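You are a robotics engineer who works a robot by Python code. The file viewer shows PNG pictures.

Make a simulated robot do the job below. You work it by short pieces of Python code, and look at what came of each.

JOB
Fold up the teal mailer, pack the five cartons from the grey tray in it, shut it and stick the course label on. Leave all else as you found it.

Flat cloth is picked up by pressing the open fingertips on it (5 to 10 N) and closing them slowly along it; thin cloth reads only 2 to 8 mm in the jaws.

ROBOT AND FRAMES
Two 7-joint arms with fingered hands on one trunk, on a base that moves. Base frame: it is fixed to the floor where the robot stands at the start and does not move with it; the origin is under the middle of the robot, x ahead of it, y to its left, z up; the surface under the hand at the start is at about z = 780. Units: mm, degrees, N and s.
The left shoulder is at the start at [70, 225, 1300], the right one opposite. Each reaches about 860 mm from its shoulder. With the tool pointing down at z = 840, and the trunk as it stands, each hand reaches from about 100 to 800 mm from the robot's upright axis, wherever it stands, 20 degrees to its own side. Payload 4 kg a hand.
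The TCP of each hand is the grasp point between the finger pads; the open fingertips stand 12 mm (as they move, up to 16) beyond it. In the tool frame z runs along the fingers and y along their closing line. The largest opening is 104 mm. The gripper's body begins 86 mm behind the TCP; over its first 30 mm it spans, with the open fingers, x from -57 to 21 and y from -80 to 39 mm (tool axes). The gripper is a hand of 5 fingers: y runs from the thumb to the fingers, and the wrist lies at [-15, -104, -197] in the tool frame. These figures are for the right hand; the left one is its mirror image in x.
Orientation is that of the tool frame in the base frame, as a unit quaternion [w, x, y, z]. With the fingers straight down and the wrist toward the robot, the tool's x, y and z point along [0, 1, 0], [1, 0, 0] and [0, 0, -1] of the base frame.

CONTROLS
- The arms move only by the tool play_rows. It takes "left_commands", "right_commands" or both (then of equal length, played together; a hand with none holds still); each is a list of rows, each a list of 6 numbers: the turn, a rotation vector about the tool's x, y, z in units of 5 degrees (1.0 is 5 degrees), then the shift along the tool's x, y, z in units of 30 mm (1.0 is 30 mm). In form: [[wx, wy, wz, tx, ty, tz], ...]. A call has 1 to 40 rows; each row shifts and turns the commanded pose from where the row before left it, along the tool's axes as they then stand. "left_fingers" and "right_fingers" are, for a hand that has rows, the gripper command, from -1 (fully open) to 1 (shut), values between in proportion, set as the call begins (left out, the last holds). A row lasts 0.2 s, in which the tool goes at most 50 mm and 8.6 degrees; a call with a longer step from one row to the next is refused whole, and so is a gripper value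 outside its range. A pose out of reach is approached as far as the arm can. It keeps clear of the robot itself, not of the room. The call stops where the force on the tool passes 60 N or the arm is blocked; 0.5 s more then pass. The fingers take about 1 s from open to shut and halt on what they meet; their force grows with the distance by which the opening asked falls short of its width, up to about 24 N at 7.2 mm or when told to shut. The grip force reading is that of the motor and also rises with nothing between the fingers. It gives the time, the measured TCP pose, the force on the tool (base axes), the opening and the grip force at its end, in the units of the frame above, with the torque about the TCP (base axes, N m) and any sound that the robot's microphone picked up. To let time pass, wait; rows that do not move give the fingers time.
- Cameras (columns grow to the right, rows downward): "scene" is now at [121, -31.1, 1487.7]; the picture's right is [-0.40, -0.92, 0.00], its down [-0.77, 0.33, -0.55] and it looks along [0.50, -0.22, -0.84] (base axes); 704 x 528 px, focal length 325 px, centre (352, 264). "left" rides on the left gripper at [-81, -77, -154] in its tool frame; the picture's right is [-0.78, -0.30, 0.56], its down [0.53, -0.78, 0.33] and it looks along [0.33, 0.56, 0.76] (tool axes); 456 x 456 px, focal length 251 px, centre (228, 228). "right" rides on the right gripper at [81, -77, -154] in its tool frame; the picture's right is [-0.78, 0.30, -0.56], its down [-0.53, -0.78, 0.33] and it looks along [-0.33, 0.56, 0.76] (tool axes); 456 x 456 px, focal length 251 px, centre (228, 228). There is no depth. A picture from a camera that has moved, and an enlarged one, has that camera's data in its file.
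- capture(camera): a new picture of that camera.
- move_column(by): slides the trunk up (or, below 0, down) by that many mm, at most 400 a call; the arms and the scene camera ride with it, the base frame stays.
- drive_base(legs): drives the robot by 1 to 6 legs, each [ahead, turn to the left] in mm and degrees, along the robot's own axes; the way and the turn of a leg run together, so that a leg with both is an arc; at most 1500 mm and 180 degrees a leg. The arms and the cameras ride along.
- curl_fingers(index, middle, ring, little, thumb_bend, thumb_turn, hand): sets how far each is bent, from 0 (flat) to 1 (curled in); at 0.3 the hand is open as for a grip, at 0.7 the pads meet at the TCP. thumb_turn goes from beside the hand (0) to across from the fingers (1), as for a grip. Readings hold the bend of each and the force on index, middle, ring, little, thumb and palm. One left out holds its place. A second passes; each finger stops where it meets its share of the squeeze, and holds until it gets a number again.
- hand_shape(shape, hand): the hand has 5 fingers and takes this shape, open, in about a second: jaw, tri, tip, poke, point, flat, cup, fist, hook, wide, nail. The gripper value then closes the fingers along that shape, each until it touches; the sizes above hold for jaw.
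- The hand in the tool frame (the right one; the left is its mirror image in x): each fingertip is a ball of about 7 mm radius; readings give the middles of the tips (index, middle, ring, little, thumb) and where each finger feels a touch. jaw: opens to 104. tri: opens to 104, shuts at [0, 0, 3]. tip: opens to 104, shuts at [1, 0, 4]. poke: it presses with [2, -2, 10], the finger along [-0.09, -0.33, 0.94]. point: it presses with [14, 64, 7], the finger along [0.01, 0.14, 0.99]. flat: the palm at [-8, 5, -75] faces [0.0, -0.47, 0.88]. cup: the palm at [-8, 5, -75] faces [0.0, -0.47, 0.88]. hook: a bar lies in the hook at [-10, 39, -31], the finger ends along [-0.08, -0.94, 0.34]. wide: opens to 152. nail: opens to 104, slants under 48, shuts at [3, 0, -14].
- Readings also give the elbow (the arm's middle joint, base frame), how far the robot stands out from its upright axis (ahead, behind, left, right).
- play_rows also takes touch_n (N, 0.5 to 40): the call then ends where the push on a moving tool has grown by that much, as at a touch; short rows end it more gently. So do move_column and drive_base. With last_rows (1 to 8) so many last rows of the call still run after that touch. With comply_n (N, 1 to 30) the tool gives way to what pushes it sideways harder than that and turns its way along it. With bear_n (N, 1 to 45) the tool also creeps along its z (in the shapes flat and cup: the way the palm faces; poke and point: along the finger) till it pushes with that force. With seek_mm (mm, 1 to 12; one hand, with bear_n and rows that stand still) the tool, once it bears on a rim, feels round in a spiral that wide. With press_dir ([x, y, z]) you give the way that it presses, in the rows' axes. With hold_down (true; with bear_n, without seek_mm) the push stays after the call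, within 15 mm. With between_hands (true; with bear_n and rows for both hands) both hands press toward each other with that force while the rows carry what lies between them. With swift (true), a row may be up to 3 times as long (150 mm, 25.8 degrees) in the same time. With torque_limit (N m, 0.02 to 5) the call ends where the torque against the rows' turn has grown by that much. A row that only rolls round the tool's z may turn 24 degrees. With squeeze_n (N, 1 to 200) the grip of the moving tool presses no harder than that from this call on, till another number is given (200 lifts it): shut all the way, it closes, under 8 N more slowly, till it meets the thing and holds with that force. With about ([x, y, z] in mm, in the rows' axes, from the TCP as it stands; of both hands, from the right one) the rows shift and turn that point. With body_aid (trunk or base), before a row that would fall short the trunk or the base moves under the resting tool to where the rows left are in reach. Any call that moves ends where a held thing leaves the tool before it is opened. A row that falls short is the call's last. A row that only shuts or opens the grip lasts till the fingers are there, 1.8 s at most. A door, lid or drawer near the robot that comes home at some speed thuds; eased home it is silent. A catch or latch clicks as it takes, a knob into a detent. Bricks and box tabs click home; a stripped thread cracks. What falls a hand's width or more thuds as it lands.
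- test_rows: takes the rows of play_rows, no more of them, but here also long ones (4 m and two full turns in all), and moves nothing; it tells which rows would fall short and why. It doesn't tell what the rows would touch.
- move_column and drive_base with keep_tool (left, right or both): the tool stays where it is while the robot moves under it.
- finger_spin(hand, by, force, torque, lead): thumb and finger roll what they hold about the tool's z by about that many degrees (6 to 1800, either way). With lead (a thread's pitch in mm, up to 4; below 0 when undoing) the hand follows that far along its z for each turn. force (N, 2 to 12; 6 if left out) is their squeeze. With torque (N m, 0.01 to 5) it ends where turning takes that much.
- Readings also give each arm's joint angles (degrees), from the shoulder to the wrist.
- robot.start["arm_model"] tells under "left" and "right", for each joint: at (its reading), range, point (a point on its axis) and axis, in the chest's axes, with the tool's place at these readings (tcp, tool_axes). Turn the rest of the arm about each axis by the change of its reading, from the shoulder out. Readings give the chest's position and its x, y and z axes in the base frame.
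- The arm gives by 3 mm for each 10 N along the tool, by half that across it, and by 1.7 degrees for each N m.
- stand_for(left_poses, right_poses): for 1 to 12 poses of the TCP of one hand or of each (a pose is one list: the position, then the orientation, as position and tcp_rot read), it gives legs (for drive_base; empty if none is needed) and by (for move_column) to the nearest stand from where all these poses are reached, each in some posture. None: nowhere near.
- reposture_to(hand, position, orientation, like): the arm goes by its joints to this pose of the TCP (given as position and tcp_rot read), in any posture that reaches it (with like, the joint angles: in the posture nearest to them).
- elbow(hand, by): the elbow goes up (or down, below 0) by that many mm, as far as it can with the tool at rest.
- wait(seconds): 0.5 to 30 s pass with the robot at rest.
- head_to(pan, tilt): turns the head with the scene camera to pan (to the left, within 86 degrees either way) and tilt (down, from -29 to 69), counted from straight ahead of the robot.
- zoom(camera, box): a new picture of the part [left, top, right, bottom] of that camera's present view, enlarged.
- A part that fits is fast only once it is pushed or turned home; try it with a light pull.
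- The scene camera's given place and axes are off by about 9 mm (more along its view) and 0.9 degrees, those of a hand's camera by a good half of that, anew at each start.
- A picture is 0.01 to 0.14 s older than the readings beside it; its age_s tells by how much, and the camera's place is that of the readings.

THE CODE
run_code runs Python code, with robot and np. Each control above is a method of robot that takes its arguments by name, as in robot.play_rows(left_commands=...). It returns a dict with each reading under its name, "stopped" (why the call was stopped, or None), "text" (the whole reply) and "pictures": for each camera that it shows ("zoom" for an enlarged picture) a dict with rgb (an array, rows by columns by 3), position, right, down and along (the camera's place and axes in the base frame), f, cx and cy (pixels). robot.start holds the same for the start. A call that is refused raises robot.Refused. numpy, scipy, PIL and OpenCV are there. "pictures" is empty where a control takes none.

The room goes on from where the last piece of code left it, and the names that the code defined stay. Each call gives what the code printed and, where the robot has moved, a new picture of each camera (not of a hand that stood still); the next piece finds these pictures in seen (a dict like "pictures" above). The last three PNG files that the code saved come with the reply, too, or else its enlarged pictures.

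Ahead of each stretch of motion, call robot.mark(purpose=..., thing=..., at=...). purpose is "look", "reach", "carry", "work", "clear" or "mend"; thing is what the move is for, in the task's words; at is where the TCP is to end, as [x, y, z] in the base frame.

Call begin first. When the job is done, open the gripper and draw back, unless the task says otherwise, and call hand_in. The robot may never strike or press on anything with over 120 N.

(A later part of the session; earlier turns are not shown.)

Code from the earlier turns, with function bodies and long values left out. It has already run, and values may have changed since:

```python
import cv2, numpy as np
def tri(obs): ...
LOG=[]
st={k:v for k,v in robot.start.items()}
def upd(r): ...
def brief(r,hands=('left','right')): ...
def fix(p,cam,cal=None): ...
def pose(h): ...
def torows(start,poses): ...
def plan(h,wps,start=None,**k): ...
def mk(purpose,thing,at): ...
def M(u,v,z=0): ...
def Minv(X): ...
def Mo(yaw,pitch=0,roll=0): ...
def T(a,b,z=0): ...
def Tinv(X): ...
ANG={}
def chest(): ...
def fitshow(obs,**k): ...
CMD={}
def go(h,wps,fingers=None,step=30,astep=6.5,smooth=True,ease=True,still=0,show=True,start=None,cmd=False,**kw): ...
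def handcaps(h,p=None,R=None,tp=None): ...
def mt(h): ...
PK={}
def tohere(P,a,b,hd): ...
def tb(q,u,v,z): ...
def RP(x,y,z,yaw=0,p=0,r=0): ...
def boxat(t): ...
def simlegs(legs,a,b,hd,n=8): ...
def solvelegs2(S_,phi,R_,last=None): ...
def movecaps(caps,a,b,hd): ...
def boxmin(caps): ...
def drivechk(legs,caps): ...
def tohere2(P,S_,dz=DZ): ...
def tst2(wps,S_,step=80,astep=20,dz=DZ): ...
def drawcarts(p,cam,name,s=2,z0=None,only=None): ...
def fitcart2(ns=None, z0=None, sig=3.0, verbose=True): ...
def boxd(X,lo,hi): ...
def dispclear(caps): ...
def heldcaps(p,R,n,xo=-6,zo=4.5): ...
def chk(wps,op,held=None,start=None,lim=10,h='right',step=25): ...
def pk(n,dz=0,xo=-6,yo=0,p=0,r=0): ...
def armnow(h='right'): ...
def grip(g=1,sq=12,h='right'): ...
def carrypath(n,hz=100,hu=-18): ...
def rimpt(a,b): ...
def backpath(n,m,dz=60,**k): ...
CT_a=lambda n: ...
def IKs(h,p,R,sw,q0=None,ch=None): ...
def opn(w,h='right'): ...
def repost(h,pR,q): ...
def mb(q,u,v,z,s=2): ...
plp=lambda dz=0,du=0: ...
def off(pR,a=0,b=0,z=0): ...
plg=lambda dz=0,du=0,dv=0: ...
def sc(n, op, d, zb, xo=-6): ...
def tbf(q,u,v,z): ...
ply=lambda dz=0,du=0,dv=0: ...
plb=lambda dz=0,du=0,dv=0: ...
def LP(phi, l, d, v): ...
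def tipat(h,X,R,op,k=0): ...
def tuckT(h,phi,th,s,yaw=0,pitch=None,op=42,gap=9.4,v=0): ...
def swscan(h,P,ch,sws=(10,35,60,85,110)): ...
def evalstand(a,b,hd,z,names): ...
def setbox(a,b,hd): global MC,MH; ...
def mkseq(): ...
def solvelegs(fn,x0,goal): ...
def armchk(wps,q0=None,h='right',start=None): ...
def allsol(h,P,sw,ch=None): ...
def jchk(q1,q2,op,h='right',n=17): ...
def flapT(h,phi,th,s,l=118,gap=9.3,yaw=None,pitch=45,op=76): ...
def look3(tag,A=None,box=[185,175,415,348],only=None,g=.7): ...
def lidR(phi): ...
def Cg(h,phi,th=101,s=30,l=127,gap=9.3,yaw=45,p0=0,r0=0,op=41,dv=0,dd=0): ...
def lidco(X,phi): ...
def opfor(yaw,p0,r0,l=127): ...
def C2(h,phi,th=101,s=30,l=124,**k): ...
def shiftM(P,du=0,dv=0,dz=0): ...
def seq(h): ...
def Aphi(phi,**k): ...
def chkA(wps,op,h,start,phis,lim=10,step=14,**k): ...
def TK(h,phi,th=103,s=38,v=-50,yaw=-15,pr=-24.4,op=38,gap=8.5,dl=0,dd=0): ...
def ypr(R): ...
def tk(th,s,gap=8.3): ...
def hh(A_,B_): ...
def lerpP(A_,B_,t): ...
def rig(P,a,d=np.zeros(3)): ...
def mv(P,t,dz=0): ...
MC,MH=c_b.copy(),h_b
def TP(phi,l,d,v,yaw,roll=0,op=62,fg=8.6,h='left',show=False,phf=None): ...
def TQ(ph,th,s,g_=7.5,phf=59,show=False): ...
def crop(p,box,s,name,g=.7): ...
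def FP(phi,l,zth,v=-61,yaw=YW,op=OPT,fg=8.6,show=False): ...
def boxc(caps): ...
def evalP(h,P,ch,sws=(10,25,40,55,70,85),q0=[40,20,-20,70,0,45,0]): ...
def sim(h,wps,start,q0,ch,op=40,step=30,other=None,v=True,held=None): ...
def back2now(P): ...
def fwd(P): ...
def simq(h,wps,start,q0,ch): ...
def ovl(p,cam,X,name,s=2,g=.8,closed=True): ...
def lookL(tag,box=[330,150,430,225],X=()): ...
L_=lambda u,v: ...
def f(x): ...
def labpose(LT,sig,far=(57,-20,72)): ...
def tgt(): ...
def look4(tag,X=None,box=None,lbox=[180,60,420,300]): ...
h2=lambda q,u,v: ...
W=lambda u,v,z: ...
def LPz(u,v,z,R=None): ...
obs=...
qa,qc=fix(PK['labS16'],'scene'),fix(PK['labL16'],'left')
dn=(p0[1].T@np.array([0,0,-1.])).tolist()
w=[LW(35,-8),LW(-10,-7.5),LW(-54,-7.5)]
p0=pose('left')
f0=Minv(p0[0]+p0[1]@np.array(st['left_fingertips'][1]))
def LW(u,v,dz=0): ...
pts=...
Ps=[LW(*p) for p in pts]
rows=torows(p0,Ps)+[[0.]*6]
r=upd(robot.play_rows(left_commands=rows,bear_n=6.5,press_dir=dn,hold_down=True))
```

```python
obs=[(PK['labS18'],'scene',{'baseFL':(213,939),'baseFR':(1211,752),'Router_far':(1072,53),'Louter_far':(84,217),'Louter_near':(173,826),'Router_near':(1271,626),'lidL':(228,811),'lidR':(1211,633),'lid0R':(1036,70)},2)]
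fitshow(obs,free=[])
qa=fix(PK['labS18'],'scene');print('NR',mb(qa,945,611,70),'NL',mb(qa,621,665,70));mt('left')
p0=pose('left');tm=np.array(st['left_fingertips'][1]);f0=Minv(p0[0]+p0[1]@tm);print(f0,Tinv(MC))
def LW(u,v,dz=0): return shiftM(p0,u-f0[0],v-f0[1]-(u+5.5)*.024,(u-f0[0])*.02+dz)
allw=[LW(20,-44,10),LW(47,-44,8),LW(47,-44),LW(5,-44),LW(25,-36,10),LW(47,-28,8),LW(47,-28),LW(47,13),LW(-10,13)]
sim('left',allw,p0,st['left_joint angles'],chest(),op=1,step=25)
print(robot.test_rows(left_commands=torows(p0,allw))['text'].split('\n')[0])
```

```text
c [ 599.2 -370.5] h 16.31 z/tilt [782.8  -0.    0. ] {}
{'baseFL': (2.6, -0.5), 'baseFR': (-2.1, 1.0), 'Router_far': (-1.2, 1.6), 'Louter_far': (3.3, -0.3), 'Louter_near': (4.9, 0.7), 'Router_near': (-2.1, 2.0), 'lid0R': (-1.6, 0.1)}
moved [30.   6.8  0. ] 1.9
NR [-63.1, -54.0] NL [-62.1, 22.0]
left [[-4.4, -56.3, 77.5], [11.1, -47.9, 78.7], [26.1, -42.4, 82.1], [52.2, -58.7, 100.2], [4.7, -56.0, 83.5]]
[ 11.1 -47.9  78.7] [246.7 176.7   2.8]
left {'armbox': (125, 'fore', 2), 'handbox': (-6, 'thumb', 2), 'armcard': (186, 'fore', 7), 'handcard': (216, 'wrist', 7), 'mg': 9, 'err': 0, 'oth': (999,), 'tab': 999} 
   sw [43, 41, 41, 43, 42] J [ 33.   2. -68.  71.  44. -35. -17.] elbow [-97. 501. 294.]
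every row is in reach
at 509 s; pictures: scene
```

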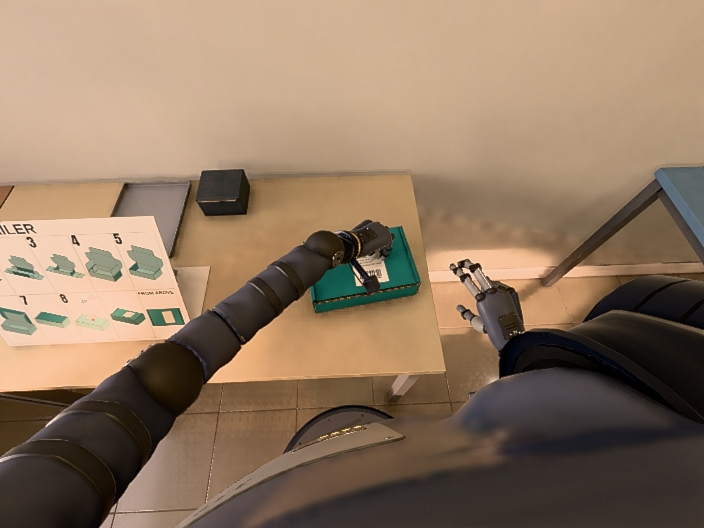

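```python
f0=Minv(p0[0]+p0[1]@np.array([12.,1.5,3.1]));print(f0)
def hop(u,v,um,vm):
    mk('reach','course label',LW(u,v)[0])
    return go('left',[LW(um,vm,9),LW(u,v,4),LW(u,v,.5)],start=pose('left'),step=14,show=False)
def stroke(pts):
    Ps=[LW(*p) for p in pts];s0=pose('left');dz=Minv(s0[0])[2]-Minv(Ps[0][0])[2];Ps=[shiftM(P,0,0,dz) for P in Ps]
    mk('work','course label',Ps[-1][0])
    r=upd(robot.play_rows(left_commands=[[0.]*6]*2+torows(s0,Ps)+[[0.]*6],bear_n=6.5,press_dir=dn,hold_down=True));LOG.append(r);brief(r,('left',));mt('left');CMD['left']=pose('left')
hop(48,-44,22,-45);mt('left')
stroke([(48,-44),(42,-44),(31,-44),(19,-44),(8,-44)])
hop(48,-30,24,-38);mt('left')
stroke([(48,-30),(48,-22),(48,-10),(48,2),(47,13),(37,14),(23,14),(9,14),(-5,14),(-19,14),(-30,14)])
look4('19',X=tgt()+[M(84,-125,70),M(-82,127.8,70)],box=[295,210,435,315],lbox=[120,130,380,390])
```

```text
[ 11.4 -48.3  78. ]
left [[34.1, -51.9, 76.8], [49.7, -43.0, 76.6], [64.7, -38.1, 81.4], [90.7, -54.5, 99.6], [43.3, -51.7, 82.8]]
t 512.0 stopped: None
left p [ 610.2 -417.6  862.9] q [0.114, 0.91, 0.396, 0.051] F [2.7, 1.0, 6.4] T [0.05, -0.02, -0.02] w 0.1 ff [0.0, 0.0, 0.0, 0.1, 0.1, 0.0] J [44.1, -6.9, -83.5, 58.2, 47.9, -25.0, -4.4]
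{'left_still pressing with': 6.5, "left joints allow a turn about the tool's z of": [0.0, -20.0]}
left [[-7.1, -52.1, 77.0], [8.3, -43.9, 77.9], [23.5, -38.2, 81.6], [49.5, -54.6, 99.8], [2.1, -51.8, 83.0]]
left [[30.7, -40.6, 77.6], [45.9, -32.5, 78.2], [61.3, -26.7, 82.1], [87.3, -43.2, 100.1], [39.8, -40.4, 83.6]]
t 516.4 stopped: None
left p [ 557.6 -371.3  861.2] q [0.113, 0.909, 0.398, 0.055] F [1.3, 0.0, 6.0] T [0.02, -0.07, -0.01] w 0.1 ff [0.0, 0.0, 0.0, 0.0, 0.0, 0.0] J [39.9, 6.3, -82.0, 76.6, 38.0, -28.9, 3.1]
{'left_still pressing with': 6.5, "left joints allow a turn about the tool's z of": [10.0, -40.0]}
left [[-44.5, 7.1, 75.3], [-28.6, 15.1, 75.8], [-14.0, 21.2, 80.1], [11.9, 4.9, 98.4], [-35.4, 7.4, 81.4]]
at 516 s; pictures: scene, left, a.png, b.png, c.png
```

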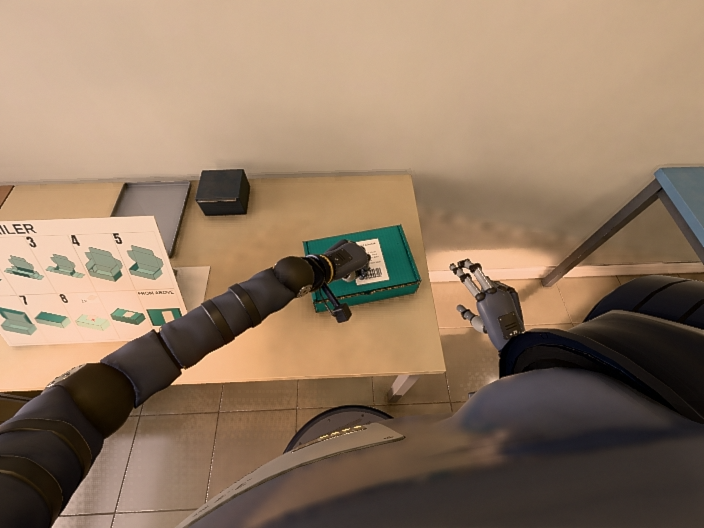

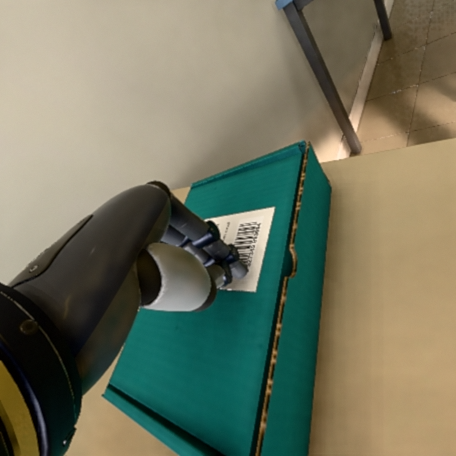

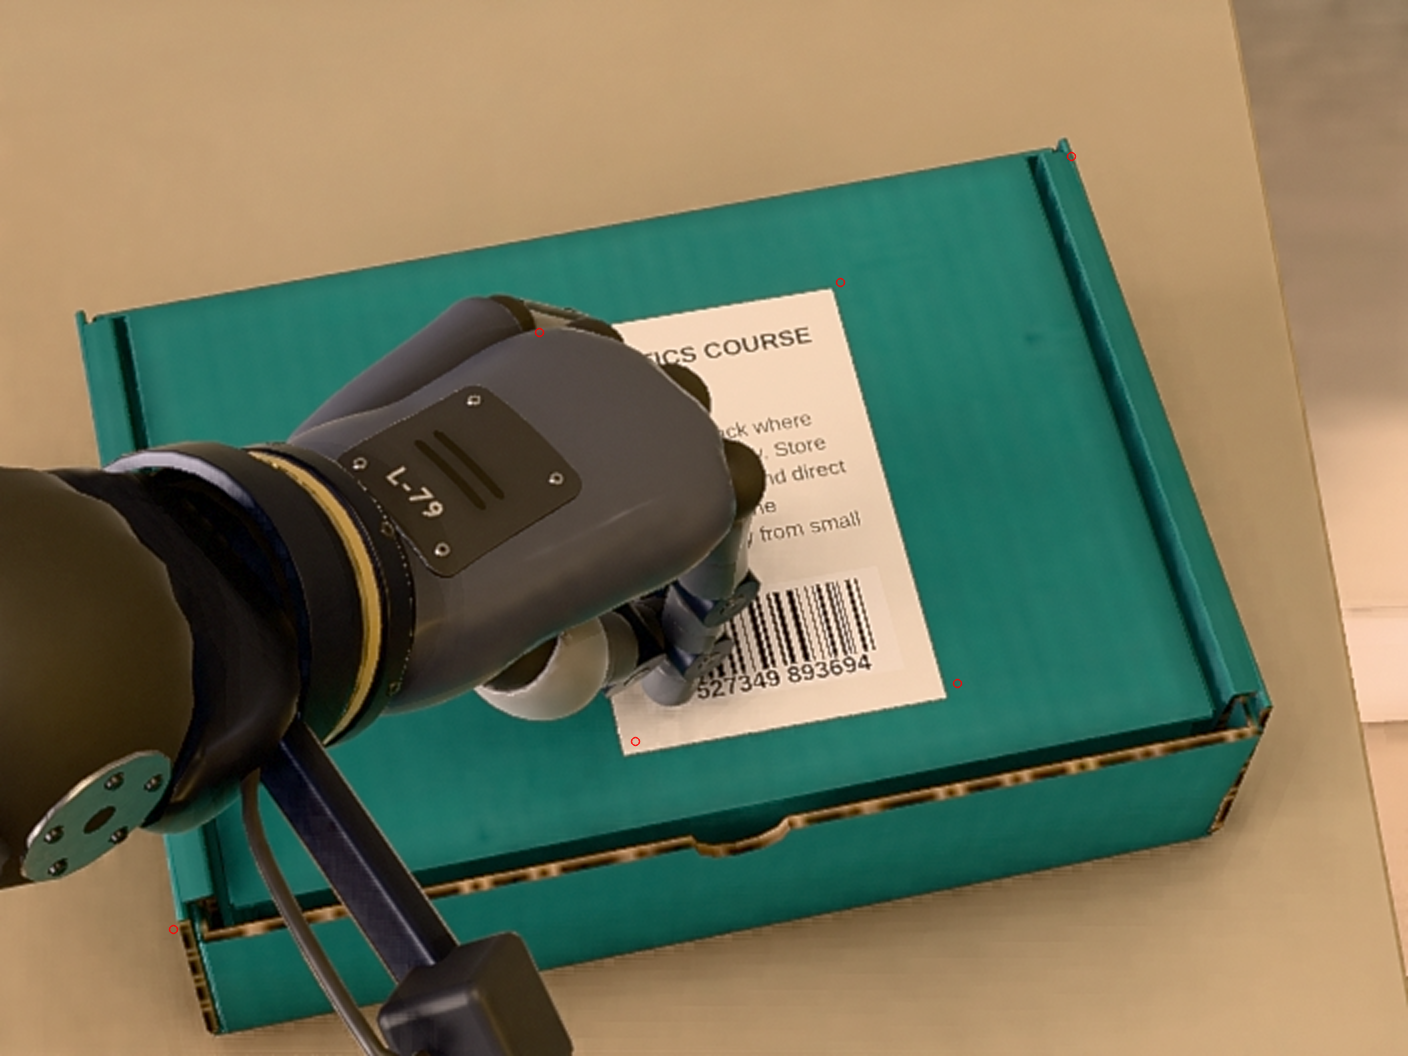

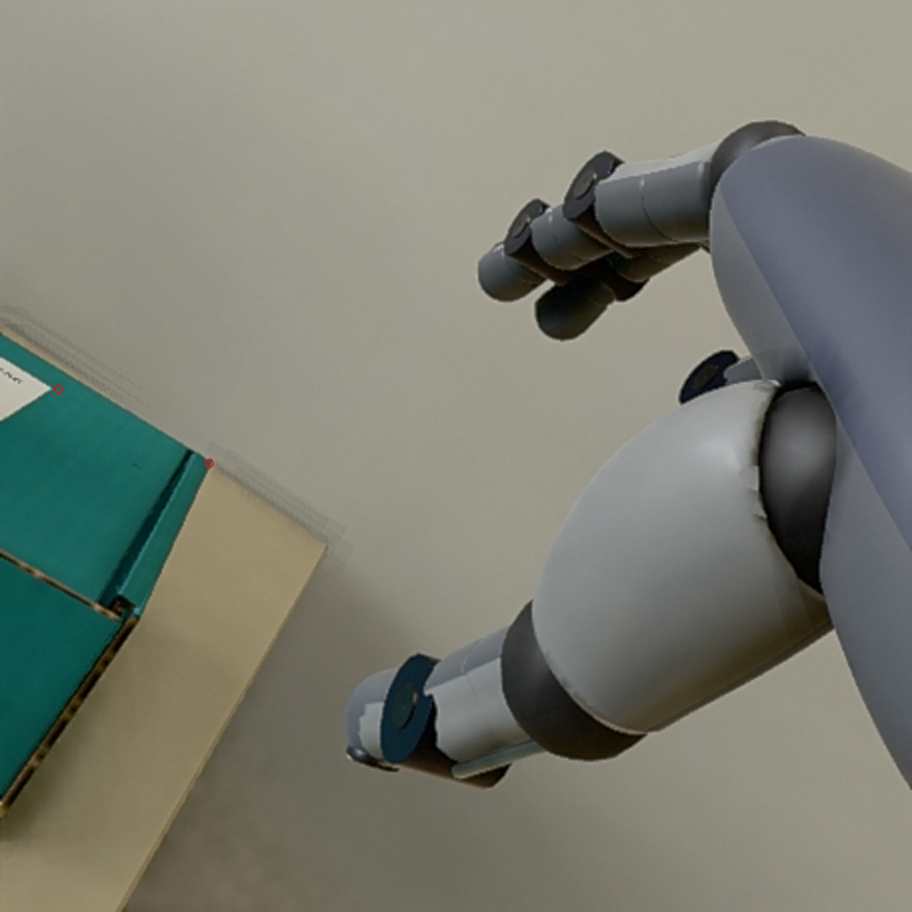

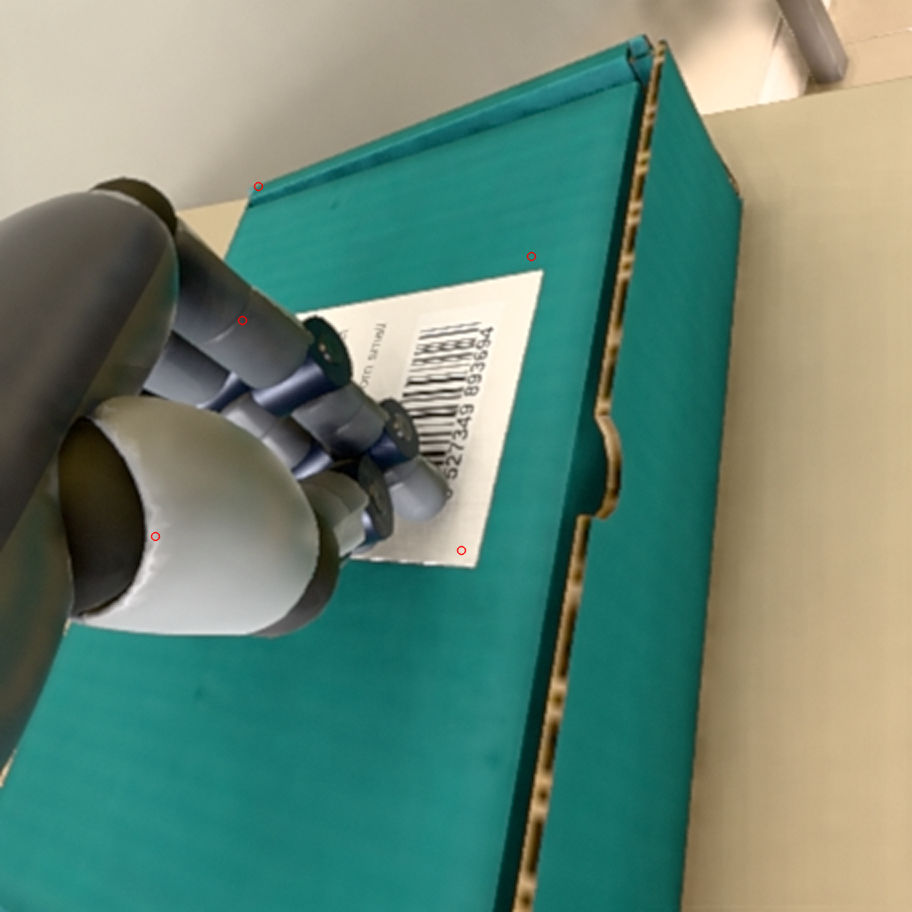

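```python
p0=pose('left')
endL=(M(-90,150,215),Mo(-52,16))
w=[shiftM(p0,-3,6,40),endL]
sim('left',w,p0,st['left_joint angles'],chest(),op=90,step=25)
rt=robot.test_rows(left_commands=plan('left',w,start=p0,ease=False,step=60,astep=15))['text'].split('\n')[0];print(rt)
if 'every row' in rt:
    mk('clear','labelled mailer',endL[0])
    r=go('left',w,start=p0,fingers=-0.35,step=26,still=1);print(st['left_fingertips'],st['left_gripper_width'])
za=robot.zoom(camera='scene',box=[295,210,435,315])['pictures']['zoom'];PK['finS']=za;crop(za,[0,0,2000,2000],2,'a.png',g=.8)
zb=robot.zoom(camera='right',box=[0,180,180,400])['pictures']['zoom'];PK['finR']=zb;crop(zb,[0,0,2000,2000],2,'b.png',g=.7)
zc=robot.zoom(camera='left',box=[170,60,430,320])['pictures']['zoom'];PK['finL']=zc;crop(zc,[0,0,2000,2000],2,'c.png',g=.9)
```

```text
left {'armbox': (149, 'fore', 0), 'handbox': (6, 'thumb', 0), 'armcard': (208, 'fore', 0), 'handcard': (211, 'palm', 8), 'mg': 26, 'err': 0, 'oth': (999,), 'tab': 999} 
   sw [54, 53, 54, 57, 61] J [ 40.  34. -71. 118.  36. -45.  16.] elbow [-158.  672.  353.]
every row is in reach
t 519.0 stopped: None
left p [ 470.3 -251.1  996.4] q [0.122, 0.881, 0.452, 0.059] F [0.5, -0.5, 0.6] T [-0.04, 0.06, 0.02] w 103.4 ff [0.0, 0.0, 0.0, 0.1, 0.0, 0.0] J [39.0, 34.5, -69.9, 118.5, 36.8, -46.0, 14.9]
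{"left joints allow a turn about the tool's z of": [220.0, -100.0]}
 rows 11 err [-0.4  0.7 -1.4] 0.6
[[-6.5, 57.2, 4.1], [11.0, 58.9, 3.9], [27.3, 59.2, 0.2], [43.0, 56.6, -18.7], [-0.3, -59.1, 2.2]] 103.4
at 519 s; pictures: scene, left, a.png, b.png, c.png
```

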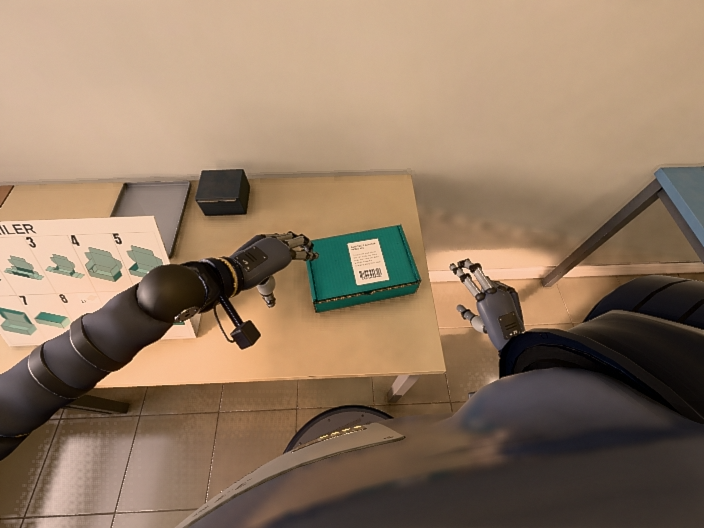

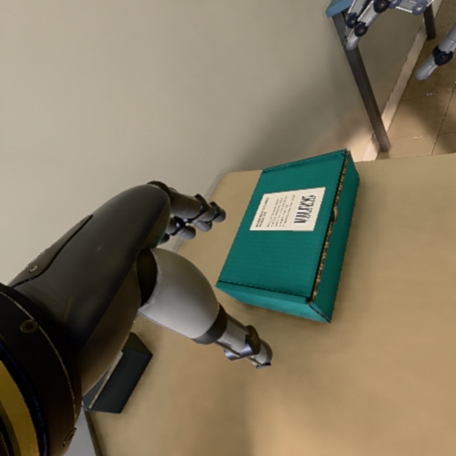

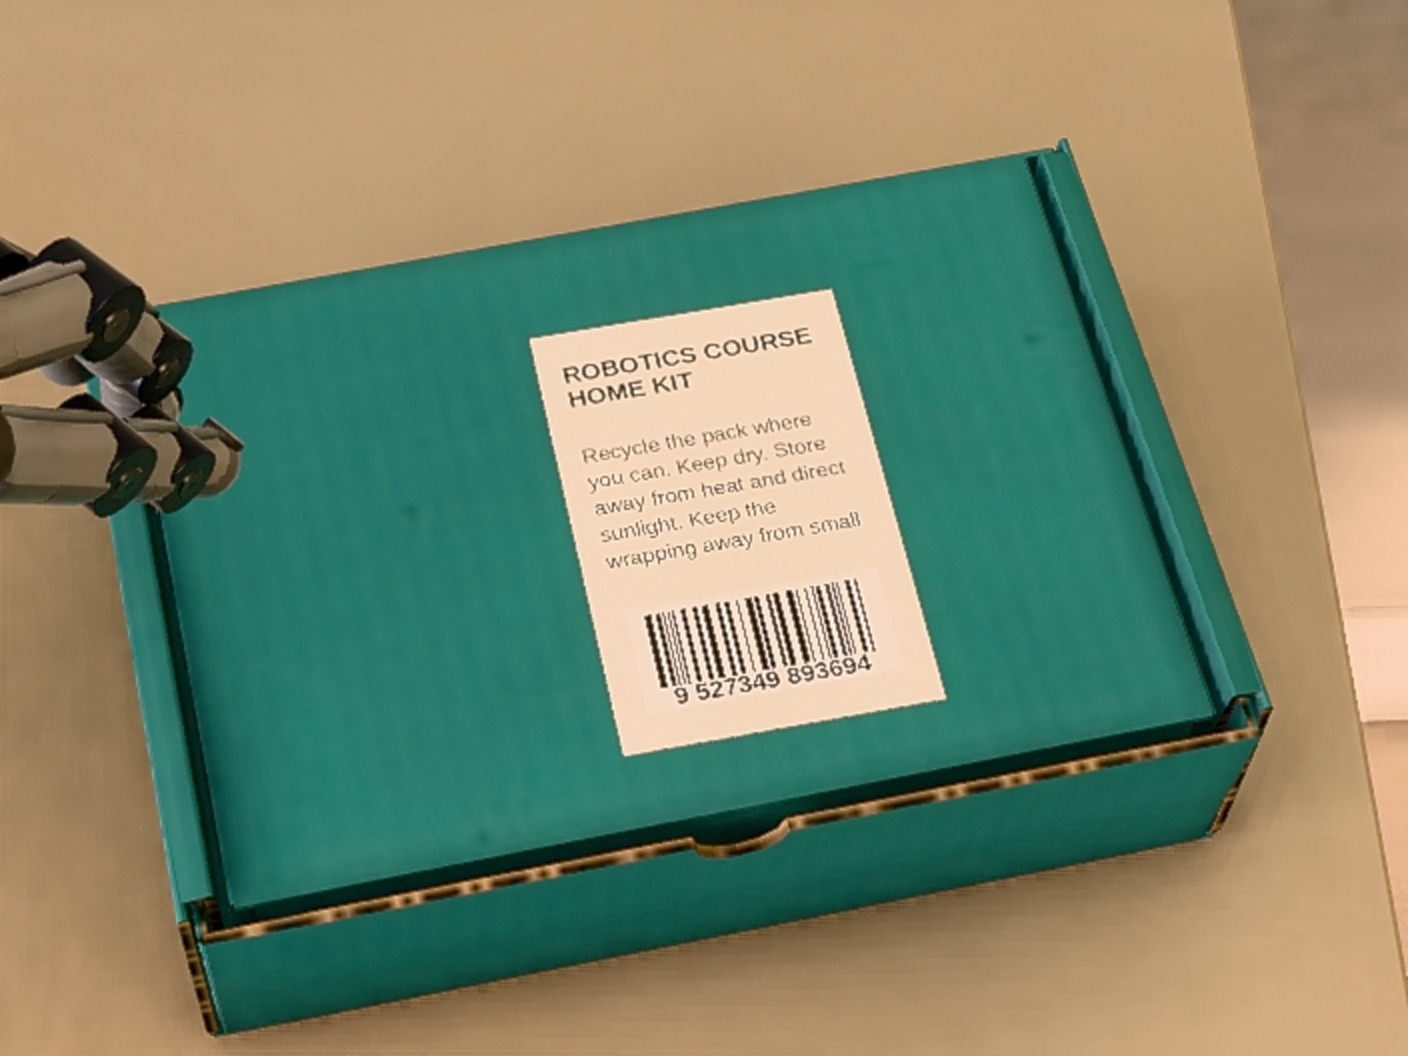

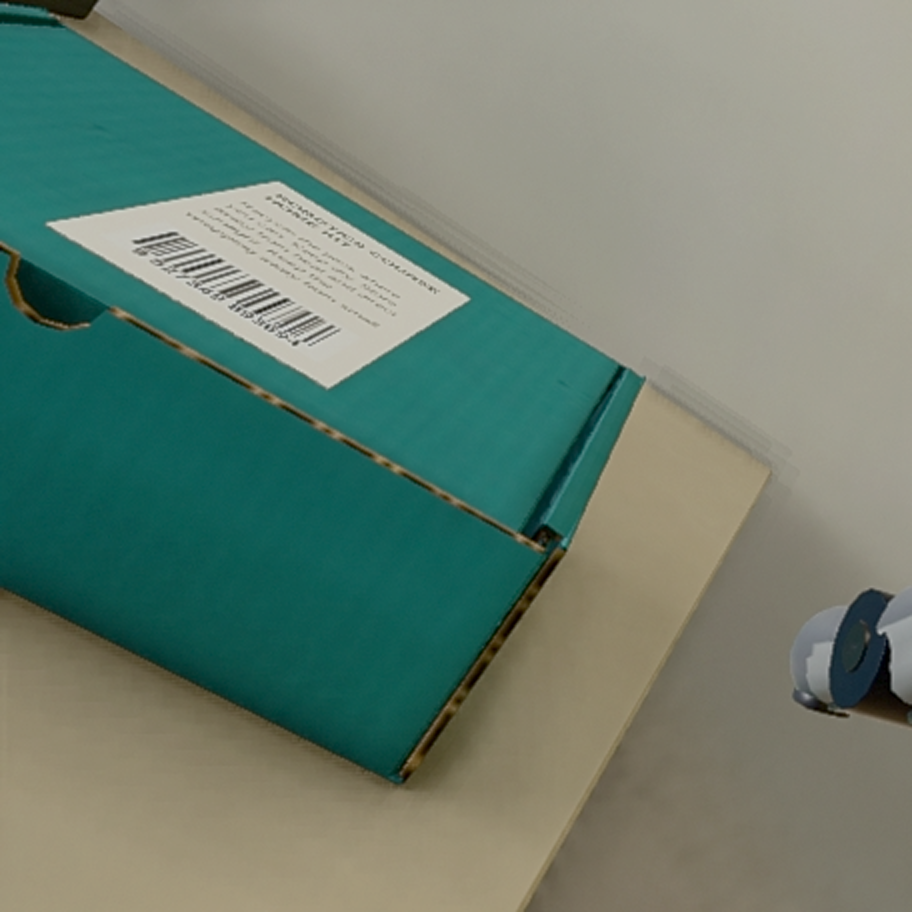

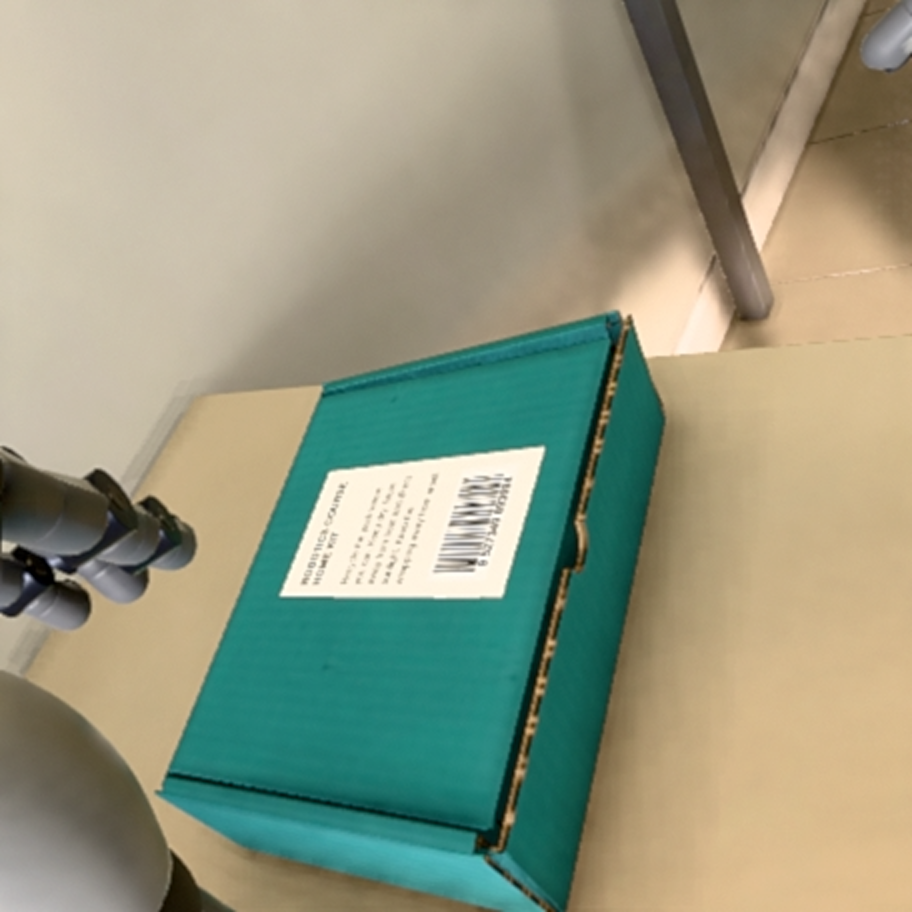

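```python
obs=[(PK['finS'],'scene',{'baseFL':(219,1034),'baseFR':(1211,835),'Router_far':(1065,140),'Louter_near':(179,922),'Router_near':(1272,708),'lidL':(231,906),'lidR':(1212,716),'lid0R':(1028,157)},2),
(PK['finL'],'left',{'Louter_far':(157,793),'baseFR':(665,416),'lidL':(497,830),'lidR':(608,342),'lid0L':(168,772)},2)]
fitshow(obs,free=['lid']);print('phi',ANG['lid']+ANG['B']-90,Tinv(MC))
qa,qb,qc=fix(PK['finS'],'scene'),fix(PK['finR'],'right'),fix(PK['finL'],'left');Xs=[]
for n,a,b,c in(('FL',(529,338),(280,181),(280,596)),('FR',(833,289),(470,299),(331,472)),('NR',(946,698),(329,388),(545,446)),('NL',(623,756),(46,224),(503,598))):
    X,res=tri([h2(qa,*a),h2(qb,*b),h2(qc,*c)]);Xs.append(Minv(X));print(n,Minv(X).round(1))
print('centre',np.mean(Xs,0),'angle',np.degrees(np.arctan2(*(Xs[0]+Xs[1]-Xs[2]-Xs[3])[[1,0]])))
print('hands to box',boxc(handcaps('left')),boxc(handcaps('right')))
z=robot.zoom(camera='scene',box=[0,150,280,360])['pictures']['zoom'];q=fix(z,'scene')
ovl(z,'scene',[T(567,492,73),T(567,608,73),T(458,492,0),T(458,608,0),T(581,668,12),T(581,869,12),T(250,565,263),T(100,565,0)],'a.png')
```

```text
c [ 602.1 -370.2] h 17.21 z/tilt [782.8  -0.    0. ] {'lid': np.float64(93.7)}
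{'baseFL': (3.0, -0.1), 'Louter_near': (5.6, 0.8), 'Router_near': (-1.6, 1.9), 'lidL': (-4.8, -0.3), 'Louter_far': (-0.2, -3.6)}
moved [2.9 0.3 0. ] 0.9
phi 92.54319192640509 [249.6 176.6   2.8]
FL [53.6 20.  69.9]
FR [ 51.7 -56.3  69.8]
NR [-62.4 -54.1  66.6]
NL [-60.9  22.1  66. ]
centre [ -4.5 -17.1  68.1] angle -1.0567996976291674
hands to box (136, 'thumb') (104, 'thumb')
at 519 s; pictures: a.png
```

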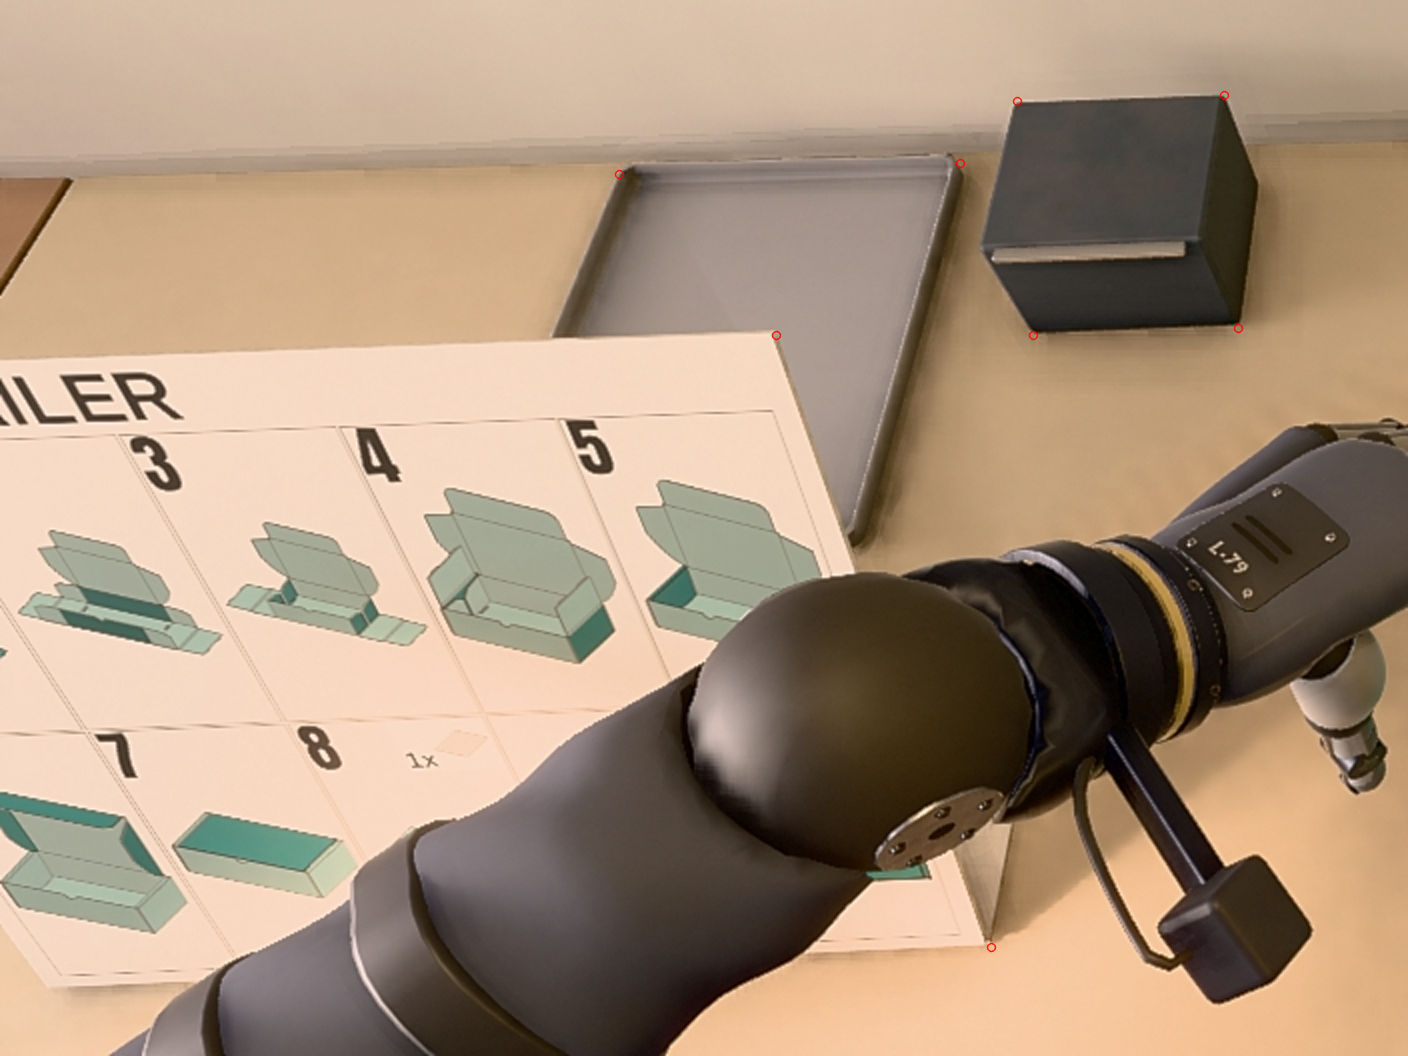

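Request:
hand_in()

```text
Handed in.
```

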